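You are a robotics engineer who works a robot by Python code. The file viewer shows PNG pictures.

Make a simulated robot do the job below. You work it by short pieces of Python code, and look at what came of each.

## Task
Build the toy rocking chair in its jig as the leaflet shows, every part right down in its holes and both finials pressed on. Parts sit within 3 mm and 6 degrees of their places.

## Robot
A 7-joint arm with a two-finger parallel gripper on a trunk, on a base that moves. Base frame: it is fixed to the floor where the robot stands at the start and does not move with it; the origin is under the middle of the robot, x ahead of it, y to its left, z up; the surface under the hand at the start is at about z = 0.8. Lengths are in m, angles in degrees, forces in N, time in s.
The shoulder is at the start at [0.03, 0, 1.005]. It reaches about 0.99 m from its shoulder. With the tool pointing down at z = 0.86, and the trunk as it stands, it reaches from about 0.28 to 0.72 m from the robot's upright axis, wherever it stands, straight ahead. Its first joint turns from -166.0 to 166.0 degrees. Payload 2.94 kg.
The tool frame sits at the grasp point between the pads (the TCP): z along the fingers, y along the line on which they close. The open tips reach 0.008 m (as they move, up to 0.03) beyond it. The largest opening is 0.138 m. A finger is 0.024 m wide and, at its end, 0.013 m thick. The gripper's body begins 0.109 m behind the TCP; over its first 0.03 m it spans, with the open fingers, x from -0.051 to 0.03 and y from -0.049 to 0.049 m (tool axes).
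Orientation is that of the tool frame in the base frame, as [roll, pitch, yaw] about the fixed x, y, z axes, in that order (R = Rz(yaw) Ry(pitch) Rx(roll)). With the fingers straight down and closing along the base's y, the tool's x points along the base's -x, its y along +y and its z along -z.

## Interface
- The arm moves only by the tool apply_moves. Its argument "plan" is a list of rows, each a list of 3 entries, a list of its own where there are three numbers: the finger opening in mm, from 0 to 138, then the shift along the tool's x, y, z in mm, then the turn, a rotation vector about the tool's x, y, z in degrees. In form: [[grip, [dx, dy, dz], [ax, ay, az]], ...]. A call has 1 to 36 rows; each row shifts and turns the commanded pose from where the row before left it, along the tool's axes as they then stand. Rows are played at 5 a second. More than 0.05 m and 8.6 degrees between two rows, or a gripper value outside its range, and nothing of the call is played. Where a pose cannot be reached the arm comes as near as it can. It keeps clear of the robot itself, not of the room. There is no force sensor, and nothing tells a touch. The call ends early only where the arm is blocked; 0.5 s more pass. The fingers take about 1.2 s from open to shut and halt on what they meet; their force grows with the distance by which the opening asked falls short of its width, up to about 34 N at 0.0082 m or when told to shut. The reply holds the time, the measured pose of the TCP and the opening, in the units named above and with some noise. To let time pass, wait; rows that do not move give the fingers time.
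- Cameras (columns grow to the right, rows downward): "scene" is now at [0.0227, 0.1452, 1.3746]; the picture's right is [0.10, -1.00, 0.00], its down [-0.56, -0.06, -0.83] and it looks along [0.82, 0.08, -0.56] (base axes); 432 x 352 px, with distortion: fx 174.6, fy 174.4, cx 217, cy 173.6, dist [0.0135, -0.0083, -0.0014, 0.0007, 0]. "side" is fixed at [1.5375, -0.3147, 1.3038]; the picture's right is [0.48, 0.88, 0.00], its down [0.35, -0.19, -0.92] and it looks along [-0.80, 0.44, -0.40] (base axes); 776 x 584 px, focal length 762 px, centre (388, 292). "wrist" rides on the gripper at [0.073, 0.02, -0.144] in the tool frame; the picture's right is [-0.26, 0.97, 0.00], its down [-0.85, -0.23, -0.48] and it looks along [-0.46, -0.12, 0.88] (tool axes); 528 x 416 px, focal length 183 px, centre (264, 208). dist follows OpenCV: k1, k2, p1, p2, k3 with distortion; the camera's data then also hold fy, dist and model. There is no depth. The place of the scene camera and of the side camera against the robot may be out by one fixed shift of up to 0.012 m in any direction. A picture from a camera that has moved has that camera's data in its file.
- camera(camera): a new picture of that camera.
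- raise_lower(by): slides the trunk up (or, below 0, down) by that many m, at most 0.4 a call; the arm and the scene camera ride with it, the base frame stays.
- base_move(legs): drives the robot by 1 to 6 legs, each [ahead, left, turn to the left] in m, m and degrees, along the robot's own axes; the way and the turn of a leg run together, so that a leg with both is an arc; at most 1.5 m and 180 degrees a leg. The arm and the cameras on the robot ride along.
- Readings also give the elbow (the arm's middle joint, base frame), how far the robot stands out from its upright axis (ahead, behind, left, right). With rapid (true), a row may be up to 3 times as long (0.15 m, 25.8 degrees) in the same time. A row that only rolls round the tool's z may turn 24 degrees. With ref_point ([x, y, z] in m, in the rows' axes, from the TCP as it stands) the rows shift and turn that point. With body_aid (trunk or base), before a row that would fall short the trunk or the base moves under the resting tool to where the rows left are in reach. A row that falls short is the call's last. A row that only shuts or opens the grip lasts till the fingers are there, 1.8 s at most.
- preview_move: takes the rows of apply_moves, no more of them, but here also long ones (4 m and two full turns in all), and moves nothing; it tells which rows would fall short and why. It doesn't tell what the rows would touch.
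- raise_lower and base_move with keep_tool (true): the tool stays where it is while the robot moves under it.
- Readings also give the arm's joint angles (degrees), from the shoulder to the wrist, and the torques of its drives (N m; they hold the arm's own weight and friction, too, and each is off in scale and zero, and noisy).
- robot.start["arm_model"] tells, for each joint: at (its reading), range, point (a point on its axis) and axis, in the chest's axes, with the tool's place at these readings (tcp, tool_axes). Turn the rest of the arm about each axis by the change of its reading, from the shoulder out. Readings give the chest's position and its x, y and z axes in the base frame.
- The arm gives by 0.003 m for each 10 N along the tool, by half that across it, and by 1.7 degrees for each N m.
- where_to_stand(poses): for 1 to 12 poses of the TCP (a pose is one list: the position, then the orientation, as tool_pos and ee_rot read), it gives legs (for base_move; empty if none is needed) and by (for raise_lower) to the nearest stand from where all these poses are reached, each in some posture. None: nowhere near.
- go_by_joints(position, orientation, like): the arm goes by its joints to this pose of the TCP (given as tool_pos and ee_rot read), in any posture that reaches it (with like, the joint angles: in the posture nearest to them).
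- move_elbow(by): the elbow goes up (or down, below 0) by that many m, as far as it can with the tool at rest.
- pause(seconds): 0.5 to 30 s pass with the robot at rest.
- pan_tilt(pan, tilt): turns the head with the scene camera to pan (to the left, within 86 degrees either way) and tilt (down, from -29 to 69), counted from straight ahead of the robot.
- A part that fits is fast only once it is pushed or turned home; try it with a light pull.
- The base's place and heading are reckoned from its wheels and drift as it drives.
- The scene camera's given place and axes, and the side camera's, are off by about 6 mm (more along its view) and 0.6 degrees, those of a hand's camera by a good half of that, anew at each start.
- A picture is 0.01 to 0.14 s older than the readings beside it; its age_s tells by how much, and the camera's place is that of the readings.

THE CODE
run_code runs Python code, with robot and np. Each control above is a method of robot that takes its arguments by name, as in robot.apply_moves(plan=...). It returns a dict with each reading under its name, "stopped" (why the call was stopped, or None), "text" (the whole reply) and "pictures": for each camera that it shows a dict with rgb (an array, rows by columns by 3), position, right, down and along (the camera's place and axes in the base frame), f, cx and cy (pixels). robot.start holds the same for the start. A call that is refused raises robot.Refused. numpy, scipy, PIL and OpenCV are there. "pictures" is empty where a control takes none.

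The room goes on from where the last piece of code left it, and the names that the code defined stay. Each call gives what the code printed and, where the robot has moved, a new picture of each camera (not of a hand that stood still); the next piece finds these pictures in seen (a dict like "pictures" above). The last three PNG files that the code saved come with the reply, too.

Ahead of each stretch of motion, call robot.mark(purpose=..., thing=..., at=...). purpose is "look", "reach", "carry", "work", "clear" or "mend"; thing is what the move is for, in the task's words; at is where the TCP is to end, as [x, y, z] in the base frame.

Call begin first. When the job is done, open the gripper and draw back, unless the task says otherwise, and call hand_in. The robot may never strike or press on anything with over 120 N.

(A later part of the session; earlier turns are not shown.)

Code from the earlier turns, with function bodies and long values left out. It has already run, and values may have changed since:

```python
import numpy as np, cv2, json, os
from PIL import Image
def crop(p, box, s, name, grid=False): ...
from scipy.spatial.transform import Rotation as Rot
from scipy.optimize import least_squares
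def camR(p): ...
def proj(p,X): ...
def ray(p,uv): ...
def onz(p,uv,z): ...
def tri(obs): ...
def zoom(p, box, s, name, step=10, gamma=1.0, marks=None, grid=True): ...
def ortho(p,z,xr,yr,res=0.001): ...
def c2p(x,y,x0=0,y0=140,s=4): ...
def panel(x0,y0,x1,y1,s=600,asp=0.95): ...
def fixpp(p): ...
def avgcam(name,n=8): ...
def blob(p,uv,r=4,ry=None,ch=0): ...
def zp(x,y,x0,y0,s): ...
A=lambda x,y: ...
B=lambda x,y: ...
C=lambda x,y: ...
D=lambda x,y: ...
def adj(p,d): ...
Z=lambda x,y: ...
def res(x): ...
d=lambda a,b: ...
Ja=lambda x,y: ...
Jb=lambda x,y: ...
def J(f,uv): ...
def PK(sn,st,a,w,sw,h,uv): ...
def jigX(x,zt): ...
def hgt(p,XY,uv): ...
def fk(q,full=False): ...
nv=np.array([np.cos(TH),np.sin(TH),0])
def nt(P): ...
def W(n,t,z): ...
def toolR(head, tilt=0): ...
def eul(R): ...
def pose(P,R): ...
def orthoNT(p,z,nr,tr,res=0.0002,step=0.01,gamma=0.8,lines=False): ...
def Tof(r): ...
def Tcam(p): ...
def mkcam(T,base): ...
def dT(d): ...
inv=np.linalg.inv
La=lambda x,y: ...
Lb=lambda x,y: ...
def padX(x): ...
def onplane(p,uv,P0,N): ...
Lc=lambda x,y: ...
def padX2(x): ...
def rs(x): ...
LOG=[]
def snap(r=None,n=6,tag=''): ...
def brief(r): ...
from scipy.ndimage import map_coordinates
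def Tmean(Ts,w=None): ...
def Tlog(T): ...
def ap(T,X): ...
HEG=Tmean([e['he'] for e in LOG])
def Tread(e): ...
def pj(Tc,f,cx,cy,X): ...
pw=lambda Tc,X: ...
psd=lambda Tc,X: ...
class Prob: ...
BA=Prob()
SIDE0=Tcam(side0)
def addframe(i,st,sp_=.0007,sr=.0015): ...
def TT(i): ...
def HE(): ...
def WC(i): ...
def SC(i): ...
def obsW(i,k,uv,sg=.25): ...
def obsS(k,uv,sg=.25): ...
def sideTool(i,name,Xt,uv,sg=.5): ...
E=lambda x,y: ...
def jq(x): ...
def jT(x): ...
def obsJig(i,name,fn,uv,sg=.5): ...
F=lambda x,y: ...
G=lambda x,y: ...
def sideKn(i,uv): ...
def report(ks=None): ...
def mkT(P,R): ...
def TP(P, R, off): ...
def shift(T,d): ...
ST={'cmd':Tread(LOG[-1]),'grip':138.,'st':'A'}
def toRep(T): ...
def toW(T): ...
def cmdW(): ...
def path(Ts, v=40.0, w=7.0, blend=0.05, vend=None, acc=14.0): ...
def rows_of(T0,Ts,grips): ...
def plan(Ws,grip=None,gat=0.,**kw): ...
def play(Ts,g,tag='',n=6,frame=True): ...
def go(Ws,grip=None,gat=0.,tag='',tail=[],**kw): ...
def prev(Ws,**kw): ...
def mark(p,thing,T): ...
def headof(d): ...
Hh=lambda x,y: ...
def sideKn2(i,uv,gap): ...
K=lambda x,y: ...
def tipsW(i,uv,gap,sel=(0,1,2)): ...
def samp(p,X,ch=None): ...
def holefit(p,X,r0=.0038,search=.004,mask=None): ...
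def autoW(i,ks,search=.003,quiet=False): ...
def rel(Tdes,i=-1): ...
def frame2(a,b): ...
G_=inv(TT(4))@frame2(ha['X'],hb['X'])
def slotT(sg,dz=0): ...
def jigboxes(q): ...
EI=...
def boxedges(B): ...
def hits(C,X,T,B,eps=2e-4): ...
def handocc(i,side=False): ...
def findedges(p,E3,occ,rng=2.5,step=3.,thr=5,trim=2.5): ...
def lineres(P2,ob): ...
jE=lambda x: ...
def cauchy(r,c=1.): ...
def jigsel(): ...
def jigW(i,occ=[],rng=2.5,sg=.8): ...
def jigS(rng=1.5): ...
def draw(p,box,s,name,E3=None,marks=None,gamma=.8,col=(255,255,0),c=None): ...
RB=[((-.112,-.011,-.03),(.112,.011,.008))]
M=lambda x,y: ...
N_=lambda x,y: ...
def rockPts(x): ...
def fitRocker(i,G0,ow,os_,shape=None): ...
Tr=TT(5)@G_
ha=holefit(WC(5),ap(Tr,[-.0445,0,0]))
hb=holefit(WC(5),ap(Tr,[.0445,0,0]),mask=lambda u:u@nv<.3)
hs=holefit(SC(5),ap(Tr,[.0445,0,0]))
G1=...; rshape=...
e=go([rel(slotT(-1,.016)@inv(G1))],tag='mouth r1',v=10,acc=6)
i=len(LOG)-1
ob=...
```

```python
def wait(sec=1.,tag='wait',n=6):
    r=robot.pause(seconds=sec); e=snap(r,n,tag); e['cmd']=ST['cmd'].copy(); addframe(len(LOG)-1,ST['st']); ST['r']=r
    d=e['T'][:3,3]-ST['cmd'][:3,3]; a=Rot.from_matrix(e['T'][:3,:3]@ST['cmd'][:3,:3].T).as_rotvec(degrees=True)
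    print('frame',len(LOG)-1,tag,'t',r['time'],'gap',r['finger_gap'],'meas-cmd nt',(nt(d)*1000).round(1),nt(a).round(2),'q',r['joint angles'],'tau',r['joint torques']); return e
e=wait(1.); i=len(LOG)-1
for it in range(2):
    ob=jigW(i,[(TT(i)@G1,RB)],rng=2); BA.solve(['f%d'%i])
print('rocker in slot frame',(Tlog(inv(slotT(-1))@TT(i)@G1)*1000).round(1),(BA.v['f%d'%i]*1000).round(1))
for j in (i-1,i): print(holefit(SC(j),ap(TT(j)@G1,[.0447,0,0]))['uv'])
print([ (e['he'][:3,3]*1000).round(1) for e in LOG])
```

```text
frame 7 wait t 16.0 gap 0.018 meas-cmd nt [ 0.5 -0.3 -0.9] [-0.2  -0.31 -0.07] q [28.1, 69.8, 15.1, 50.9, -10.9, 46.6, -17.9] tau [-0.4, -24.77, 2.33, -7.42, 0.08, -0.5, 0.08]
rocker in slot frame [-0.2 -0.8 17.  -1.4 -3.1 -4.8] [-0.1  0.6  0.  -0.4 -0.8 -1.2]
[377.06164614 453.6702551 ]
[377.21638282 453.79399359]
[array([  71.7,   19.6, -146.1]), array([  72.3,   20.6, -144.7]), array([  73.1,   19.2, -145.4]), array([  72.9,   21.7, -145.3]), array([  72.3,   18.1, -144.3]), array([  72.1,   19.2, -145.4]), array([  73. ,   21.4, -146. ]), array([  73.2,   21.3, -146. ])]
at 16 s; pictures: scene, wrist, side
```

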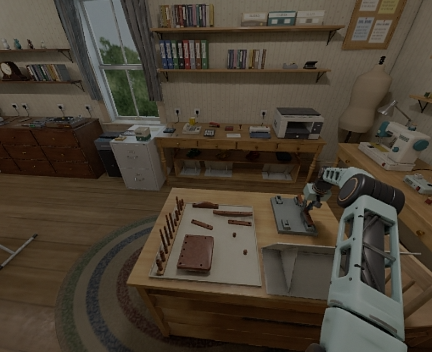

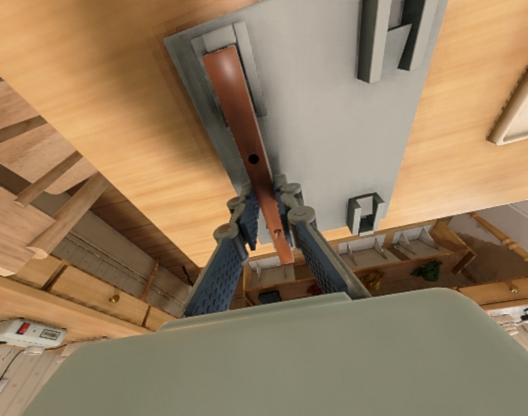

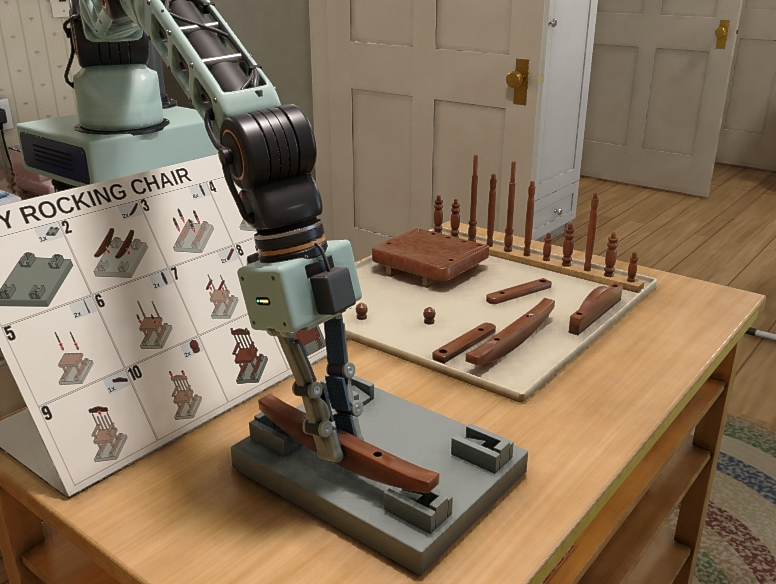

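```python
e=go([rel(slotT(-1,.016)@inv(G1)),rel(slotT(-1,.000)@inv(G1))],tag='down r1',v=5,acc=2.5,blend=.001)
i=len(LOG)-1
for it in range(2):
    ob=jigW(i,[(TT(i)@G1,RB)],rng=2); BA.solve(['f%d'%i])
print('rocker in slot frame',(Tlog(inv(slotT(-1))@TT(i)@G1)*1000).round(1),(BA.v['f%d'%i]*1000).round(1))
print(holefit(WC(i),ap(TT(i)@G1,[-.0447,0,0]))['uv'],ha['uv'])
zoom(e['w'],(150,0,330,290),5,'a.png',gamma=.8)
zoom(e['s'],(230,370,470,550),6,'b.png',gamma=.7)
```

```text
frame 8 down r1 rows 6 t 17.2 gap 0.018 meas-cmd nt [-0.1 -0.2  8.1] [-0.04 -0.96  0.08] q [28.3, 70.7, 15.3, 50.7, -10.8, 45.6, -18.5] tau [-1.38, -15.92, 1.95, -3.96, -0.01, -0.68, -0.02] chest z 1.1949
rocker in slot frame [ -0.5  -0.3   9.6   2.6 -10.7   1.6] [-0.1  0.1 -0.5  0.  -0.1 -0.3]
[253.23856091 155.91804096] [253.30645711 158.74557257]
at 17 s; pictures: scene, wrist, side, a.png, b.png
```

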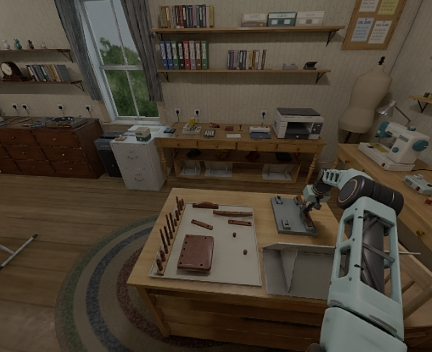

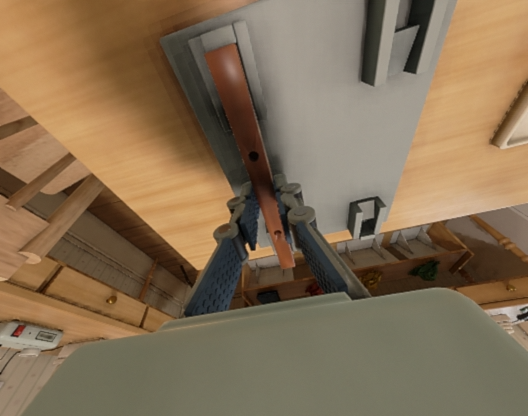

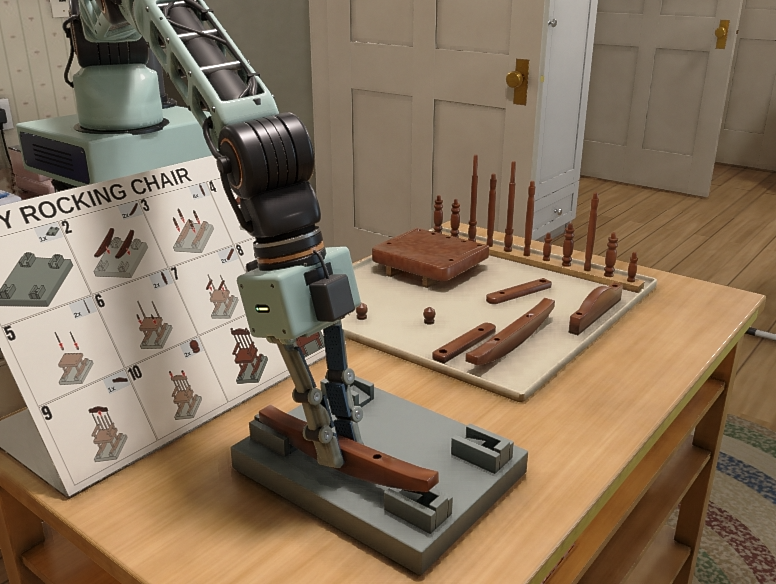

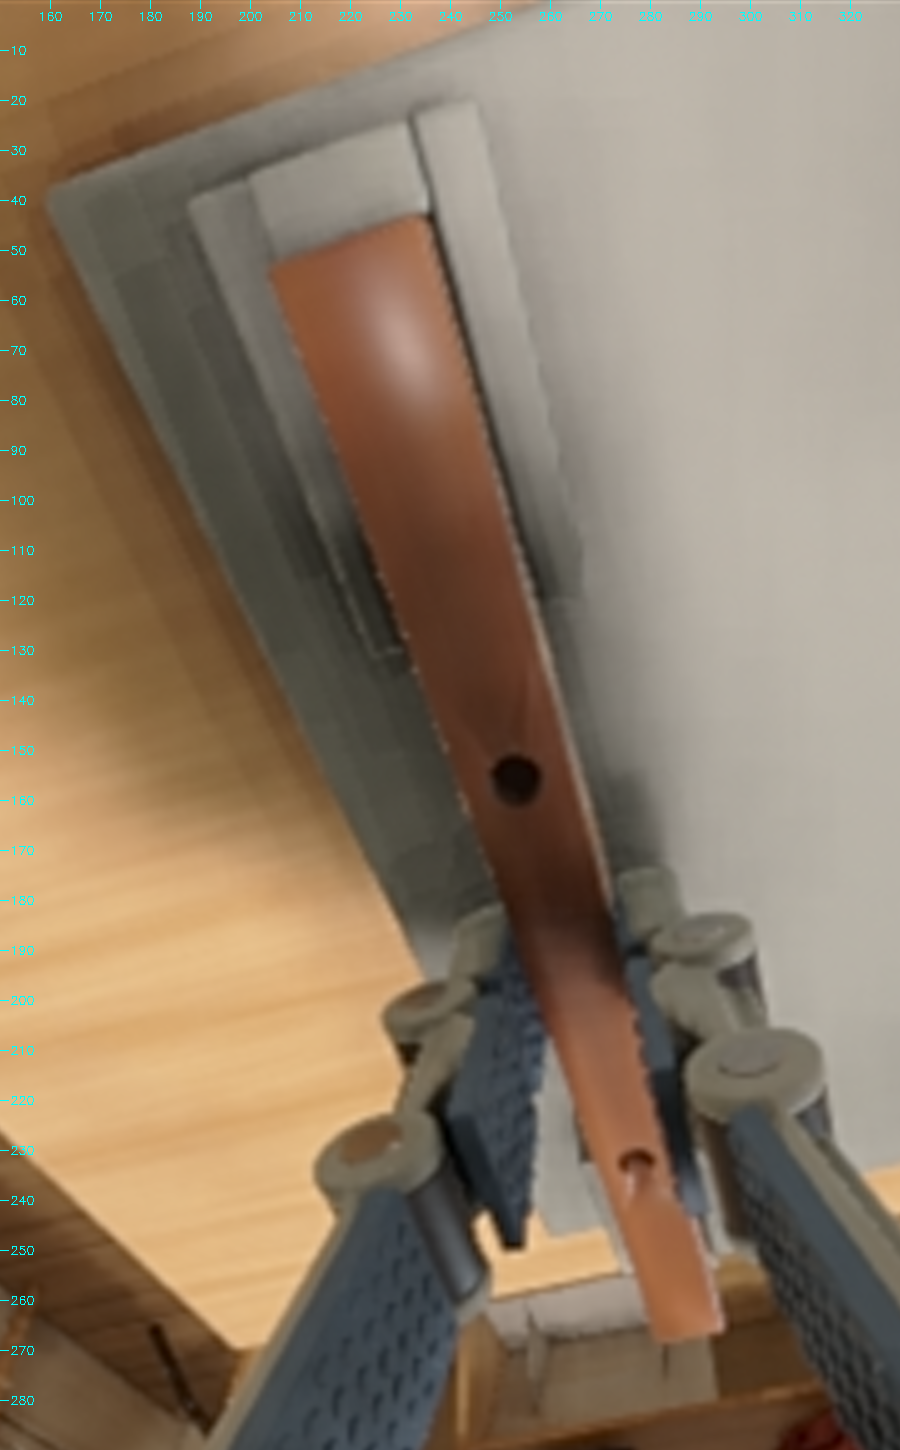

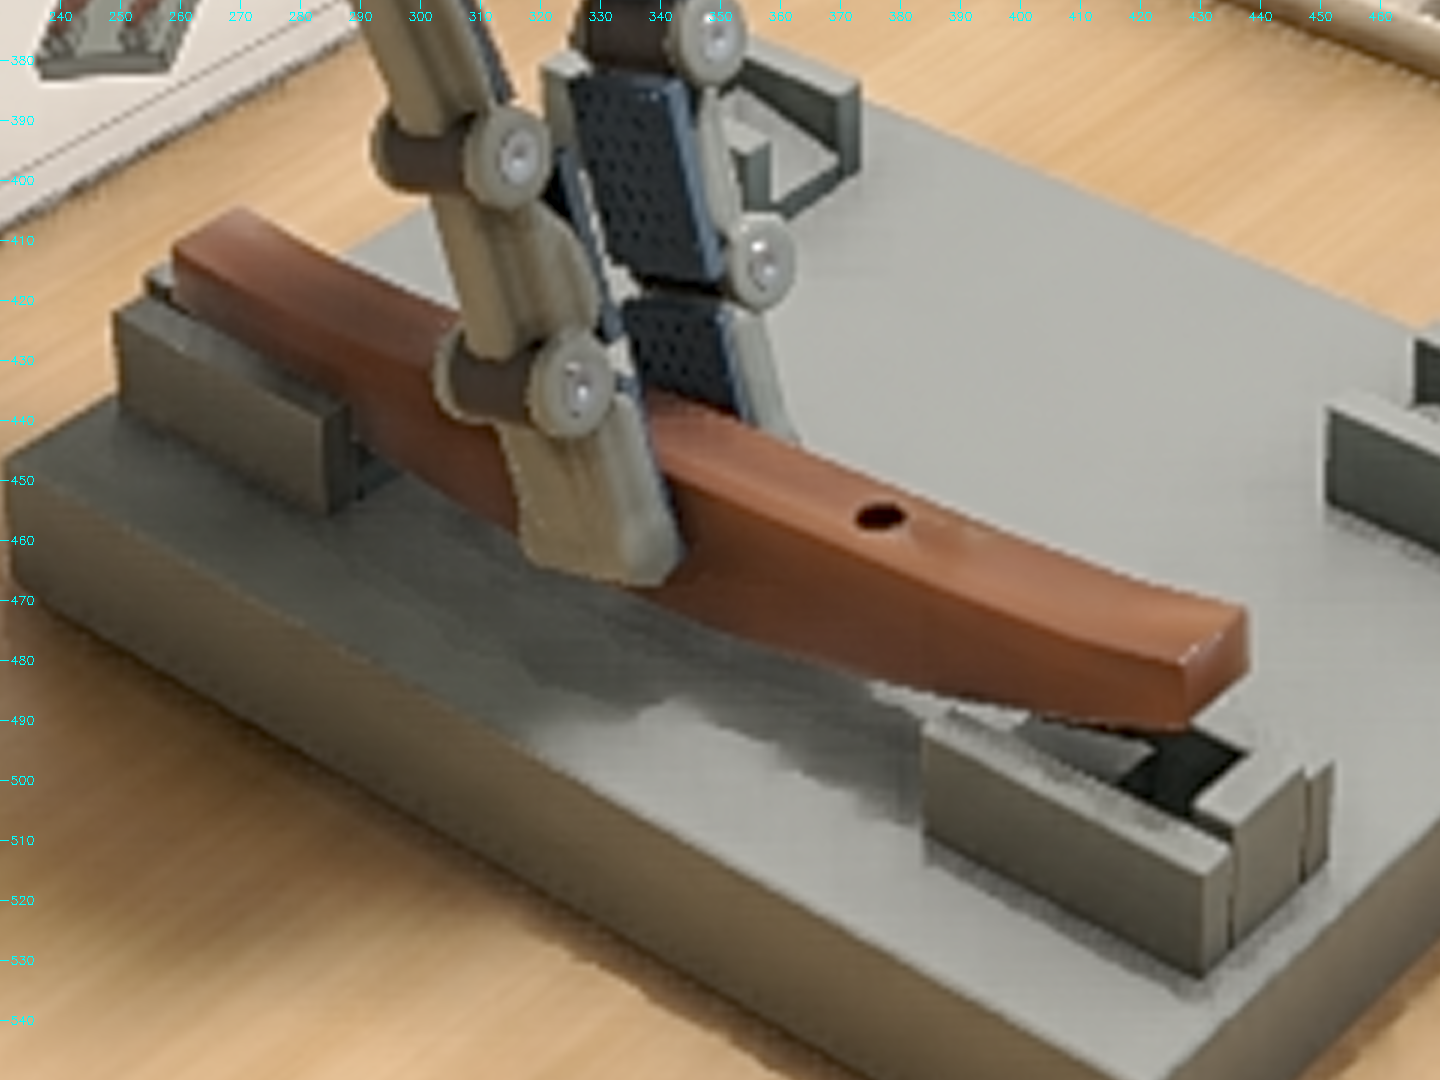

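```python
def fitRocker(i,G0,ow,os_,shape=None,pr=np.r_[.003,.0005,.003,.003,.1,.01]):
    Tw=Tcam(WC(i)); Ts_=Tcam(SC(i)); Tt=TT(i)
    def f(x):
        T=Tt@G0@dT(x[:6]); P=rockPts(x[6:]); r=[]
        for k,u in ow.items(): r+=list((pw(Tw,ap(T,P[k]))-u)/(.2 if k[0]=='h' else .5))
        for k,u in os_.items(): r+=list((psd(Ts_,ap(T,P[k]))-u)/(.25 if k[0]=='h' else .6))
        r+=list(x[:6]/pr); r+=list((x[6:]-(shape if shape is not None else [.045,.1095,.005,.01]))/(.0002 if shape is not None else .003))
        return np.array(r)
    s=least_squares(f,np.r_[np.zeros(6),.045,.1095,.005,.01],x_scale=1e-3); print('fit',(s.x*1000).round(1),np.round(s.fun[:-10],1))
    return G0@dT(s.x[:6]),s.x[6:]
a_=lambda x,y:zp(x,y,150,0,5); b_=lambda x,y:zp(x,y,230,370,6)
G2,_=fitRocker(8,G1,dict(ha=np.array([253.24,155.92]),hb=a_(636,1163),mm=a_(270,268),mp=a_(428,213),pm=a_(655,1343),pp=a_(723,1330)),dict(hb=blob(LOG[8]['s'],b_(880,516),6,4),pp=b_(1247,607),pm=b_(1184,664),pmb=b_(1186,728),mm=b_(174,247),mp=b_(240,207)),rshape)
Tr=inv(slotT(-1))@TT(8)@G2
print('rocker in slot frame',(Tlog(Tr)*1000).round(1)); print((ap(Tr,[[.066,0,-.0215],[-.066,0,-.0215],[.109,0,-.007],[-.109,0,-.007]])*1000).round(1))
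x=BA.v['jig']; Ej=jE(x)
Er=ap(TT(8)@G2,boxedges(np.array([[(-.109,-.009,-.007),(.109,.009,.003)]])))
c=draw(WC(8),(255,205,310,275),16,None,Ej[12:]); draw(WC(8),(255,205,310,275),16,'a.png',Er,c=c,col=(0,255,0))
zoom(LOG[8]['w'],(255,205,310,275),16,'b.png',gamma=1.3)
c=draw(SC(8),(365,450,460,540),12,None,Ej[12:]); draw(SC(8),(365,450,460,540),12,'c.png',Er,c=c,col=(0,255,0))
```

```text
fit [-8.000e-01  1.000e-01  2.000e-01 -1.000e-01 -6.260e+01 -5.900e+00
  4.490e+01  1.093e+02  3.200e+00  1.040e+01] [ 1.   0.5  0.1 -0.5 -0.7  0.3 -0.9  0.  -0.3 -0.1  0.1 -0.2  0.3  0.1
  0.6 -0.3 -1.7  0.4 -1.4 -1.  -0.7  0.8  1.9 -0.2]
rocker in slot frame [ -1.3  -0.2   9.8   2.6 -73.3  -4.4]
[[  66.1   -0.4   -6.8]
 [ -65.5    0.2  -16.5]
 [ 107.9   -0.7   10.8]
 [-109.5    0.3   -5.2]]
at 17 s; pictures: a.png, b.png, c.png
```

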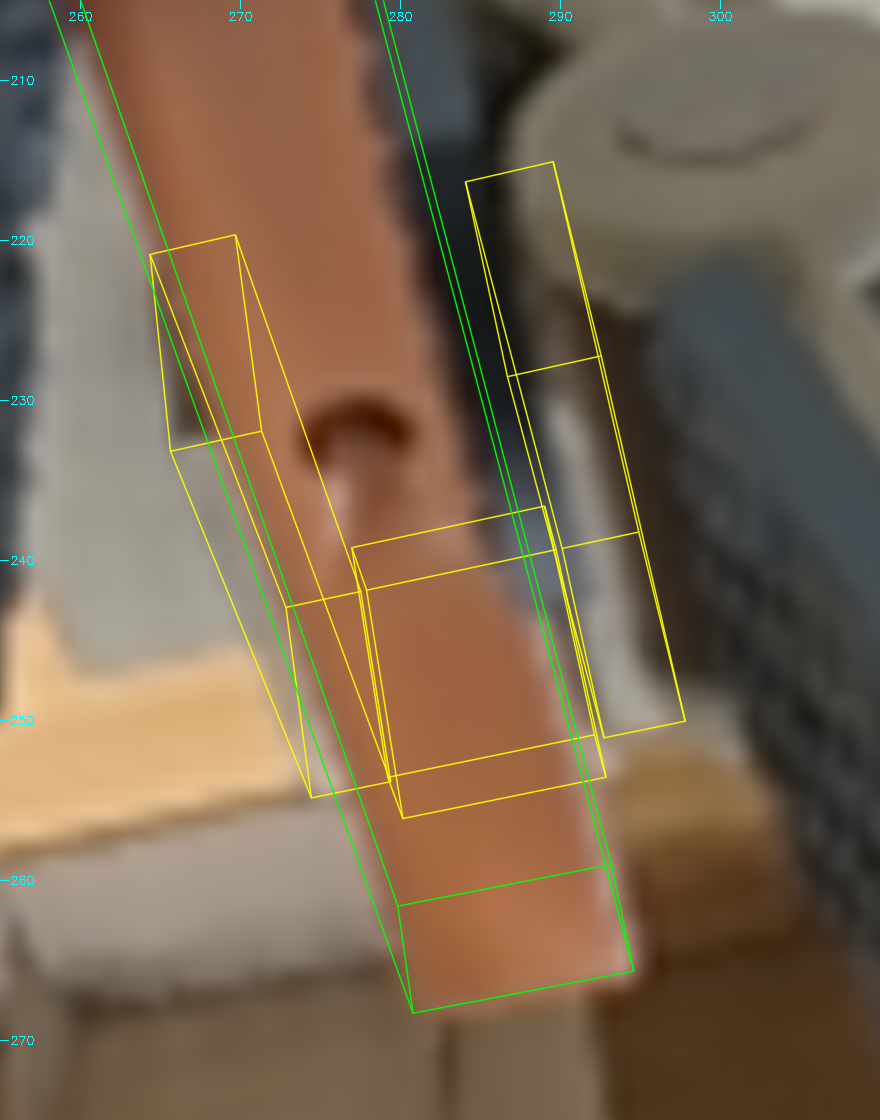

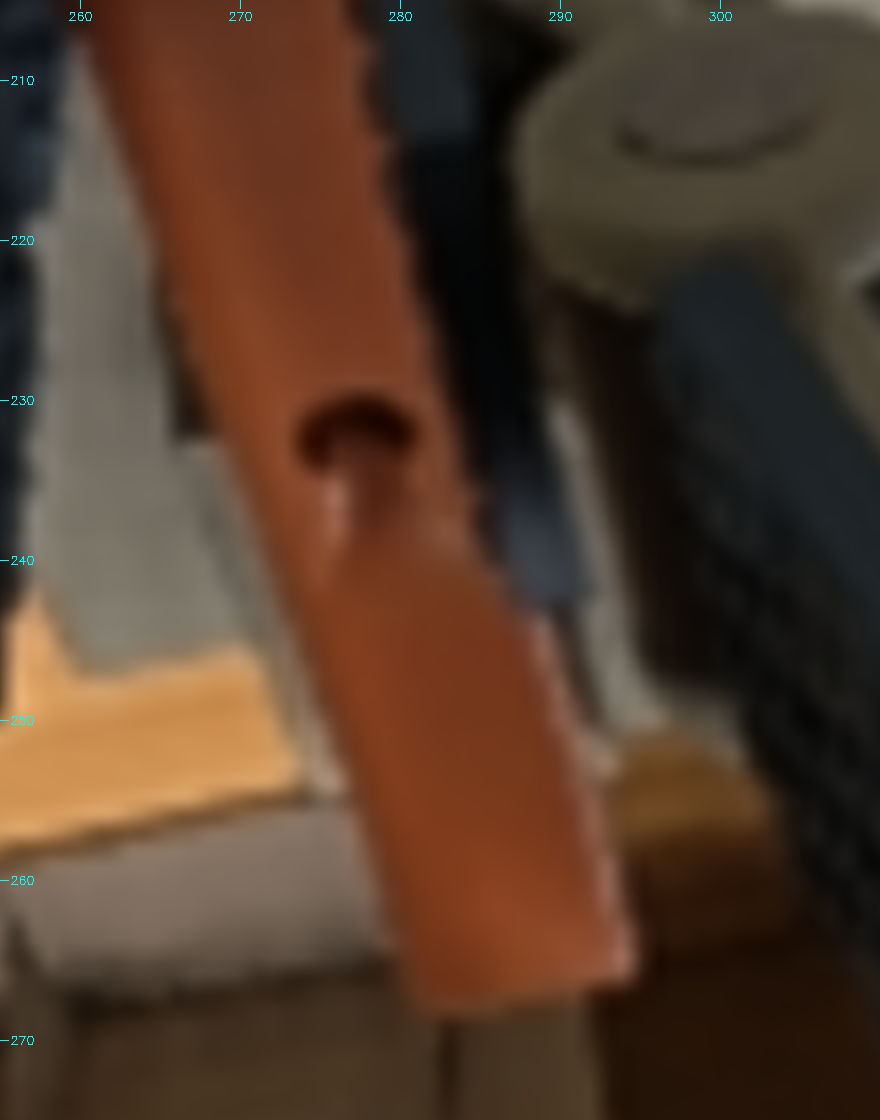

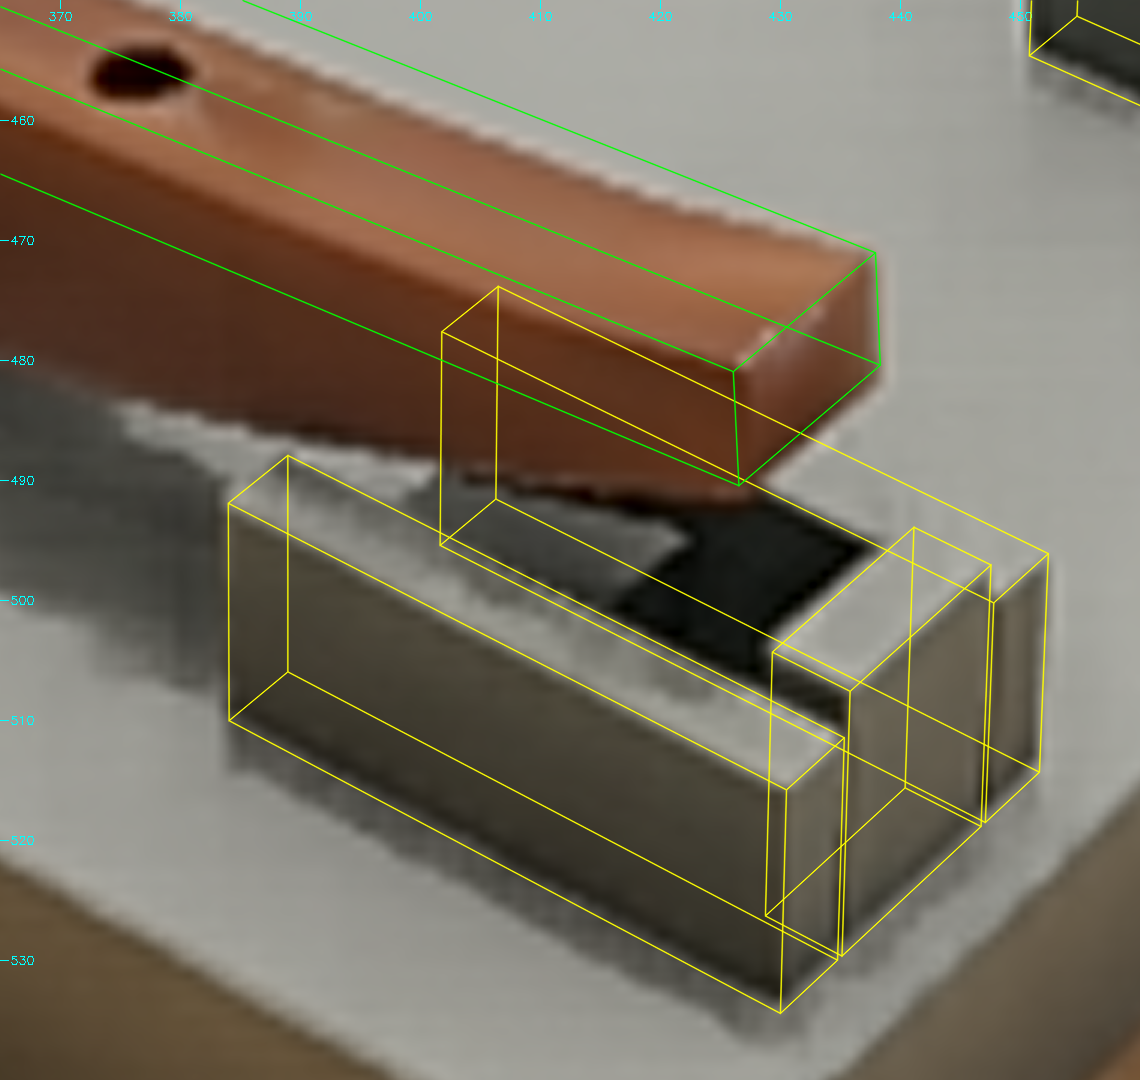

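```python
def underside(i,Tr,xs,y=-.009):
    p=SC(i); out=[]
    for x in xs:
        zz=np.linspace(-.036,-.002,137); X=ap(Tr,np.stack([np.full_like(zz,x),np.full_like(zz,y),zz],-1)); V=samp(p,X)
        red=(V[:,0]-V[:,1])/(V[:,0]+V[:,1]+20); hi=np.median(red[-12:]); lo=np.median(red[:12]); 
        j=np.where(red<(hi+lo)/2)[0]; out.append(zz[j[-1]] if len(j) else np.nan)
    return np.array(out)
xs=np.arange(.02,.105,.01)
for i,Gq in ((5,G1),(6,G1),(8,G2)): print(i,(underside(i,TT(i)@Gq,xs)*1000).round(1),(underside(i,TT(i)@Gq,-xs[1:])*1000).round(1))
for i in (6,8):
    sideKn2(i,[np.array(u) for u in ([b_(764,226),b_(716,8),b_(582,355),b_(520,117)] if i==6 else [b_(765,262),b_(717,41),b_(580,388),b_(518,155)])],.018)
print(BA.solve(),BA.worst(4),[BA.v['dz%d'%i] for i in (3,4,5,6,8)])
zoom(LOG[8]['s'],(360,470,420,510),22,'a.png',gamma=.7)
zoom(LOG[6]['s'],(360,470,420,510),22,'b.png',gamma=.7)
```

```text
5 [-27.  -25.5 -24.8 -22.8 -20.8 -18.8 -17.  -14.5 -11.3] [-26.8 -25.5 -22.8 -20.2 -17.8 -16.5 -13.5 -14.3]
6 [-26.5 -25.2 -24.2 -22.5 -21.  -18.3 -16.5 -14.5 -12.8] [-26.8 -26.2 -22.5 -21.8 -20.  -14.  -13.5  -9.8]
8 [-26.5 -25.5 -23.8 -22.2 -20.2 -18.3 -16.  -14.3 -12.8] [-27.  -26.5 -22.5 -19.  -13.  -11.3 -10.3  -9. ]
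437.4863472746513 [(3.2, 'pad0'), (3.2, ('st', 2, 'tips')), (3.0, 'jigS'), (2.2, ('kn', 6))] [array([0.02158627]), array([0.02166574]), array([0.02150633]), array([0.02225754]), array([0.0217184])]
at 17 s; pictures: a.png, b.png
```

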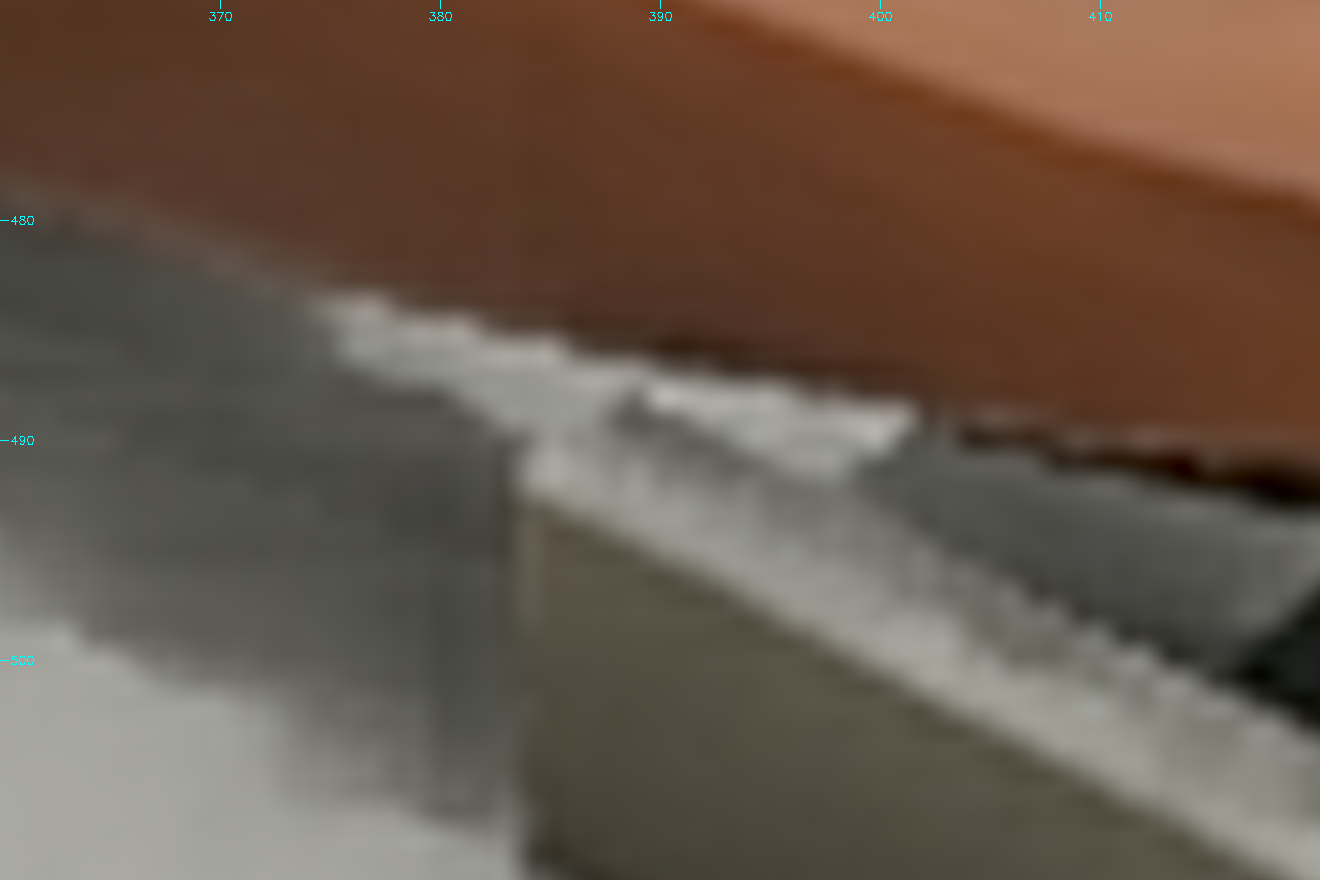

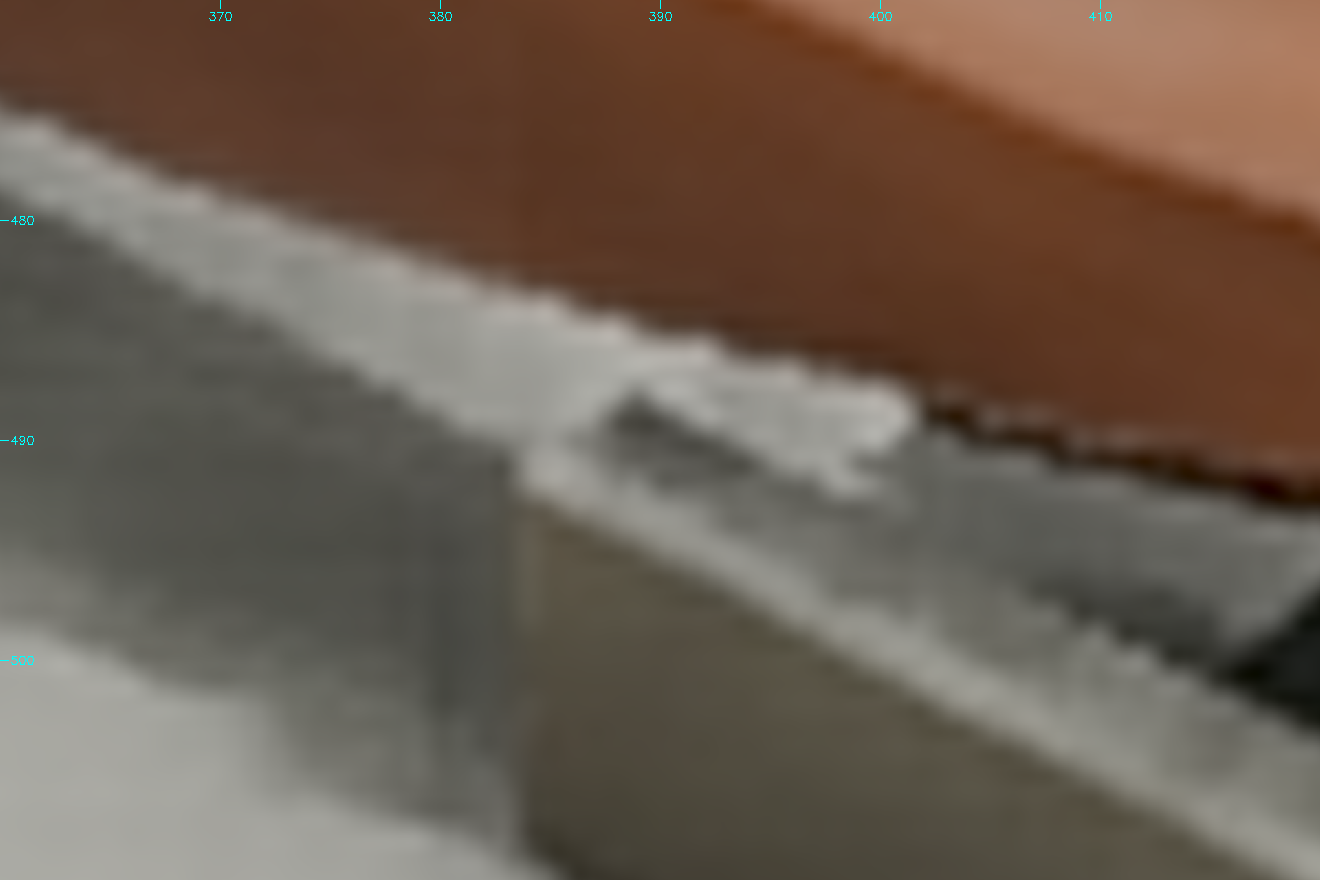

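```python
Tr=inv(slotT(-1))@TT(8)@G2; print((Tlog(Tr)*1000).round(1))
t1=slotT(-1)@dT(np.array([-.0008,.0003,.0110,0,-.0733,.0035]))
t2=slotT(-1)@dT(np.array([-.0003,.0003,.0070,0,-.035,.003]))
t3=slotT(-1)@dT(np.array([0,.0001,.0025,0,0,.001]))
mark('mend','rocker',t3@inv(G2))
Ts=[toRep(rel(t@inv(G2),7)) for t in (t1,t1,t1@dT(np.array([0,0,-.002,0,.019,0])),t2,t2@dT(np.array([0,0,-.002,0,.017,0])),t3)]
e=play(Ts,[0]*len(Ts),'seat r1')
i=len(LOG)-1
for it in range(2):
    ob=jigW(i,[(TT(i)@G2,RB)],rng=2); BA.solve(['f%d'%i])
print('rocker in slot frame',(Tlog(inv(slotT(-1))@TT(i)@G2)*1000).round(1),(BA.v['f%d'%i]*1000).round(1))
zoom(e['w'],(150,0,330,290),5,'a.png',gamma=.8)
zoom(e['s'],(230,370,470,550),6,'b.png',gamma=.7)
```

```text
[ -1.2  -0.1   9.8   1.9 -72.9  -4. ]
frame 9 seat r1 rows 6 t 18.9 gap 0.018 meas-cmd nt [ 0.9  1.3 -1. ] [-0.12 -0.21 -0.16] q [26.1, 75.1, 14.4, 41.0, -11.2, 54.5, -18.4] tau [-1.3, -25.1, 1.89, -6.69, 0.22, -0.15, 0.04] chest z 1.1939
rocker in slot frame [-0.6  0.9  3.8  2.5  2.2 -0.3] [ 0.7 -0.4 -1.5 -1.3 -0.3 -1. ]
at 19 s; pictures: scene, wrist, side, a.png, b.png
```

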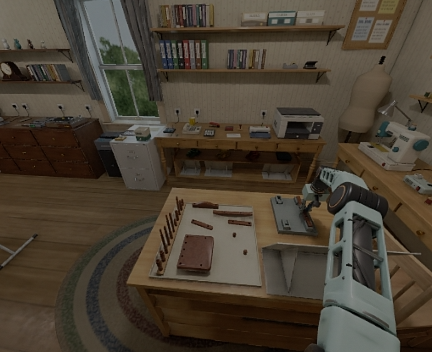

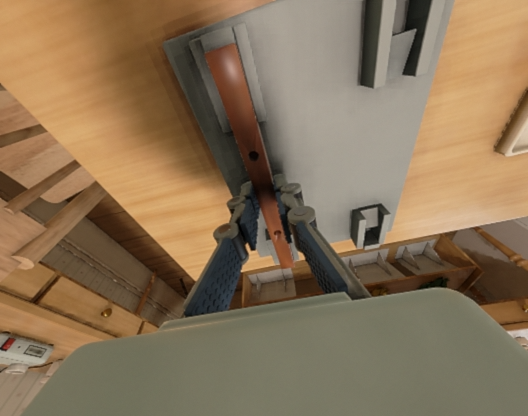

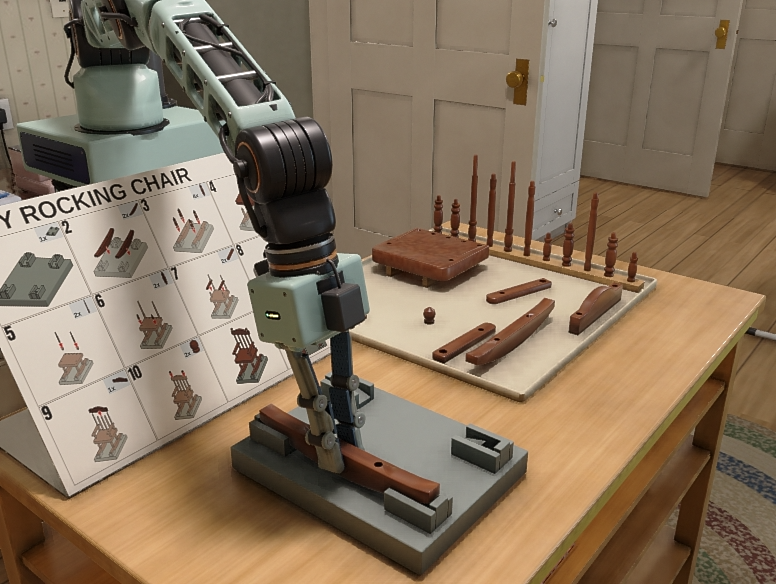

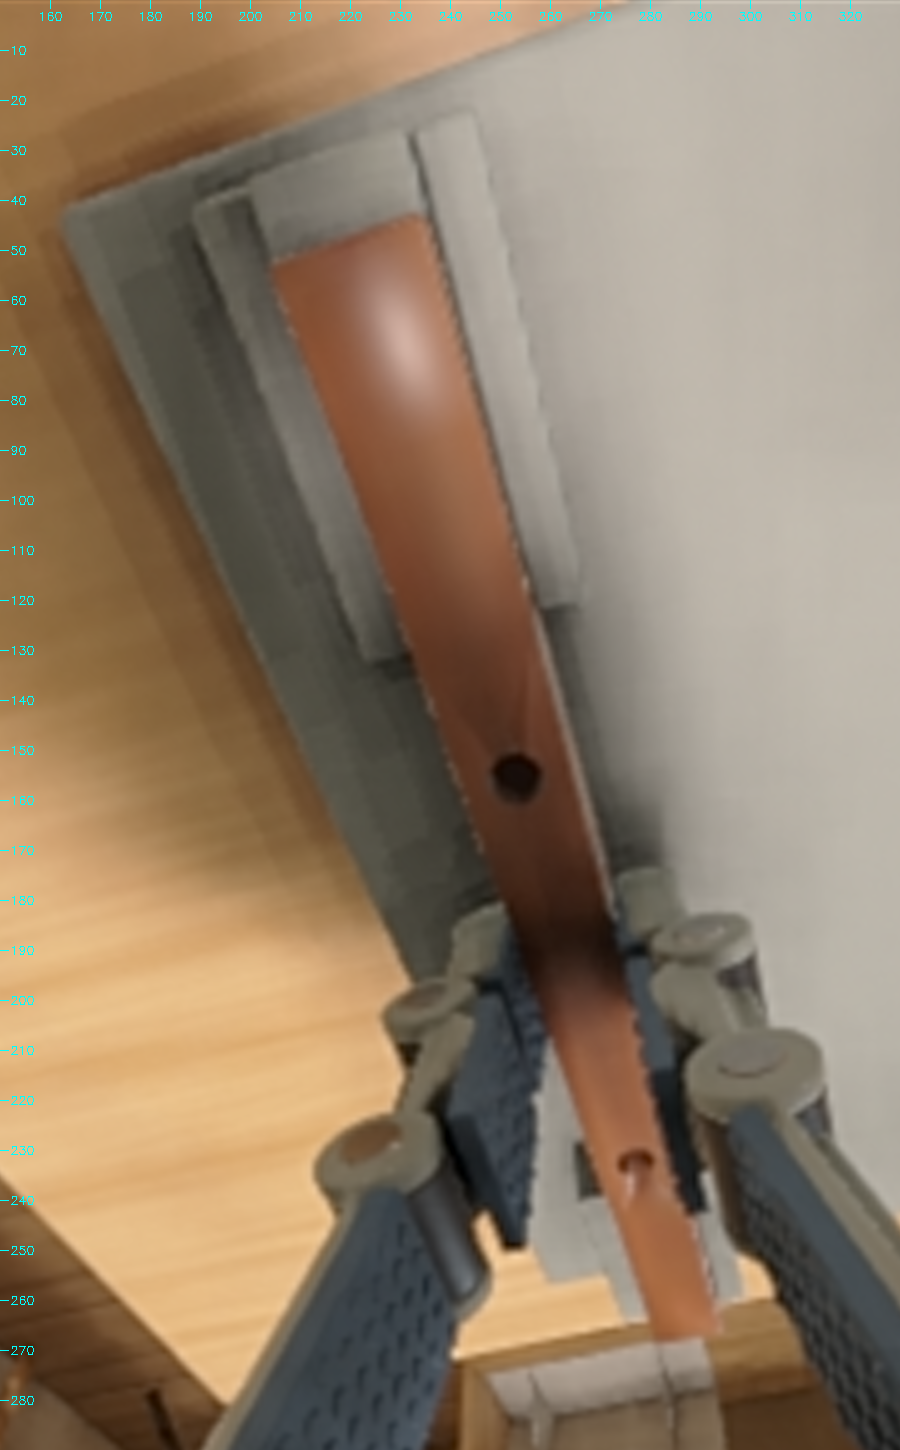

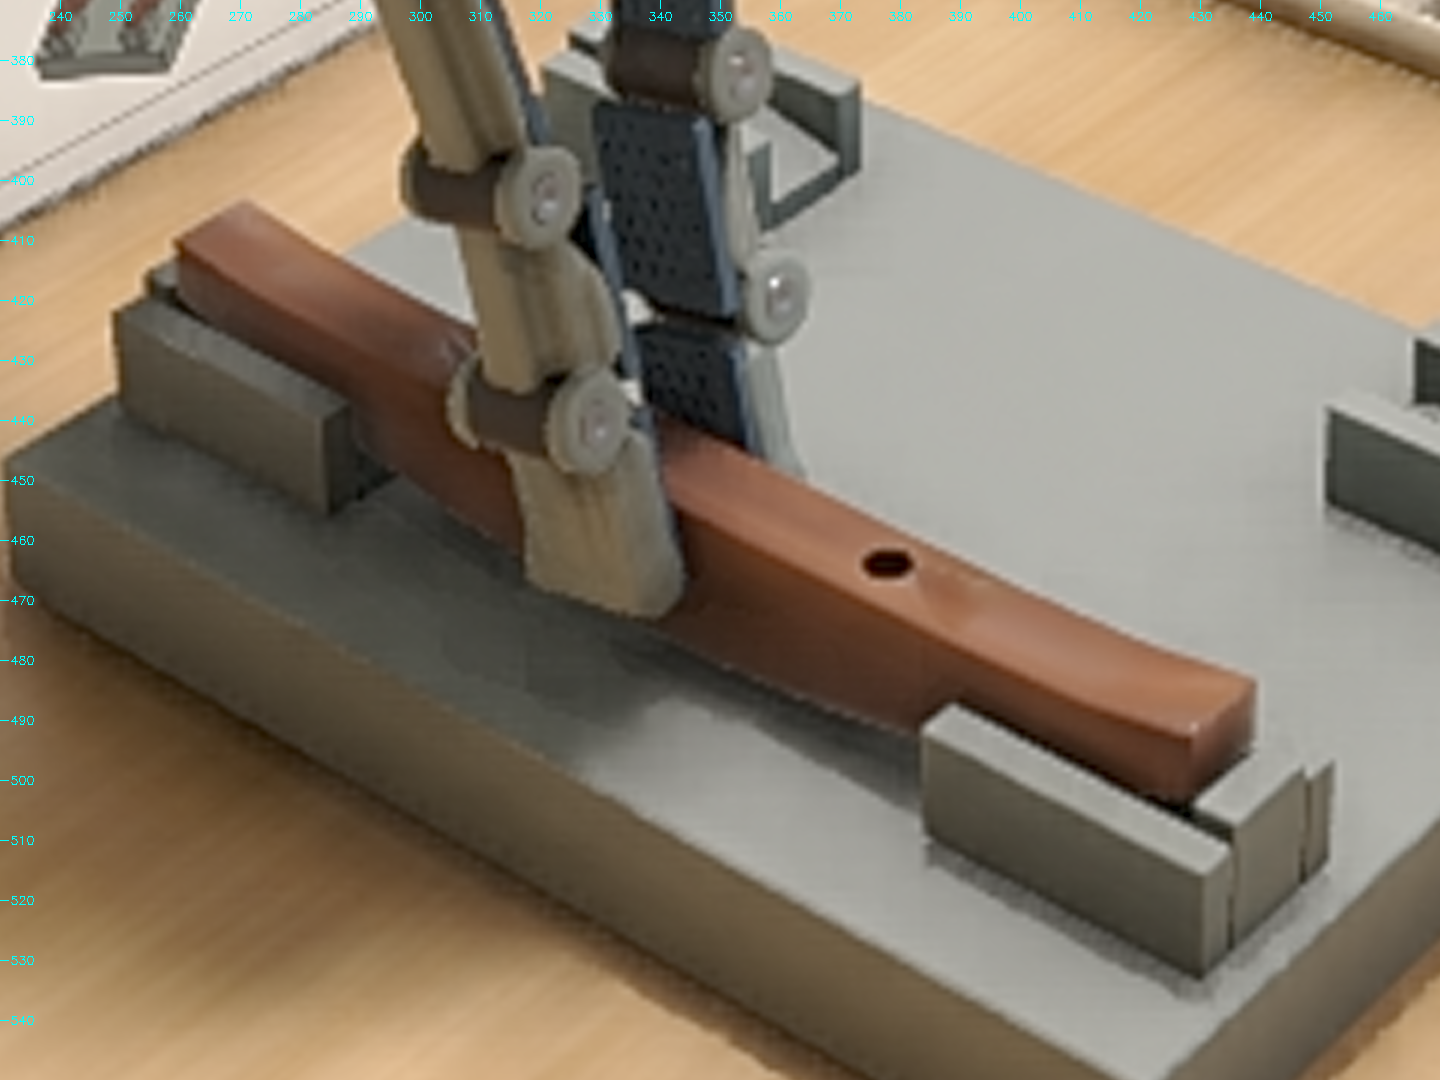

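```python
t=slotT(-1)@dT(np.array([0,.0003,-.001,0,0,0]))
mark('carry','rocker',t@inv(G2))
e=go([rel(t@inv(G2))],tag='press r1',v=3,acc=3)
i=len(LOG)-1
for it in range(2):
    ob=jigW(i,[(TT(i)@G2,RB)],rng=2); BA.solve(['f%d'%i])
print('rocker in slot frame',(Tlog(inv(slotT(-1))@TT(i)@G2)*1000).round(1),(BA.v['f%d'%i]*1000).round(1))
print(holefit(WC(i),ap(TT(i)@G2,[-.0447,0,0]))['uv'])
zoom(e['s'],(230,370,470,550),6,'b.png',gamma=.7)
```

```text
frame 10 press r1 rows 3 t 19.6 gap 0.018 meas-cmd nt [1.  0.1 2.1] [ 0.06  0.03 -0.13] q [26.0, 75.9, 14.3, 39.8, -11.1, 55.1, -18.6] tau [-0.77, -22.81, 2.18, -6.81, -0.02, -0.54, -0.04] chest z 1.194
rocker in slot frame [-0.2  0.1  0.5  2.6  4.3 -0.6] [ 1.2  0.6 -0.1 -0.5 -0.   0.1]
[253.28071731 155.40501817]
at 20 s; pictures: scene, wrist, side, b.png
```

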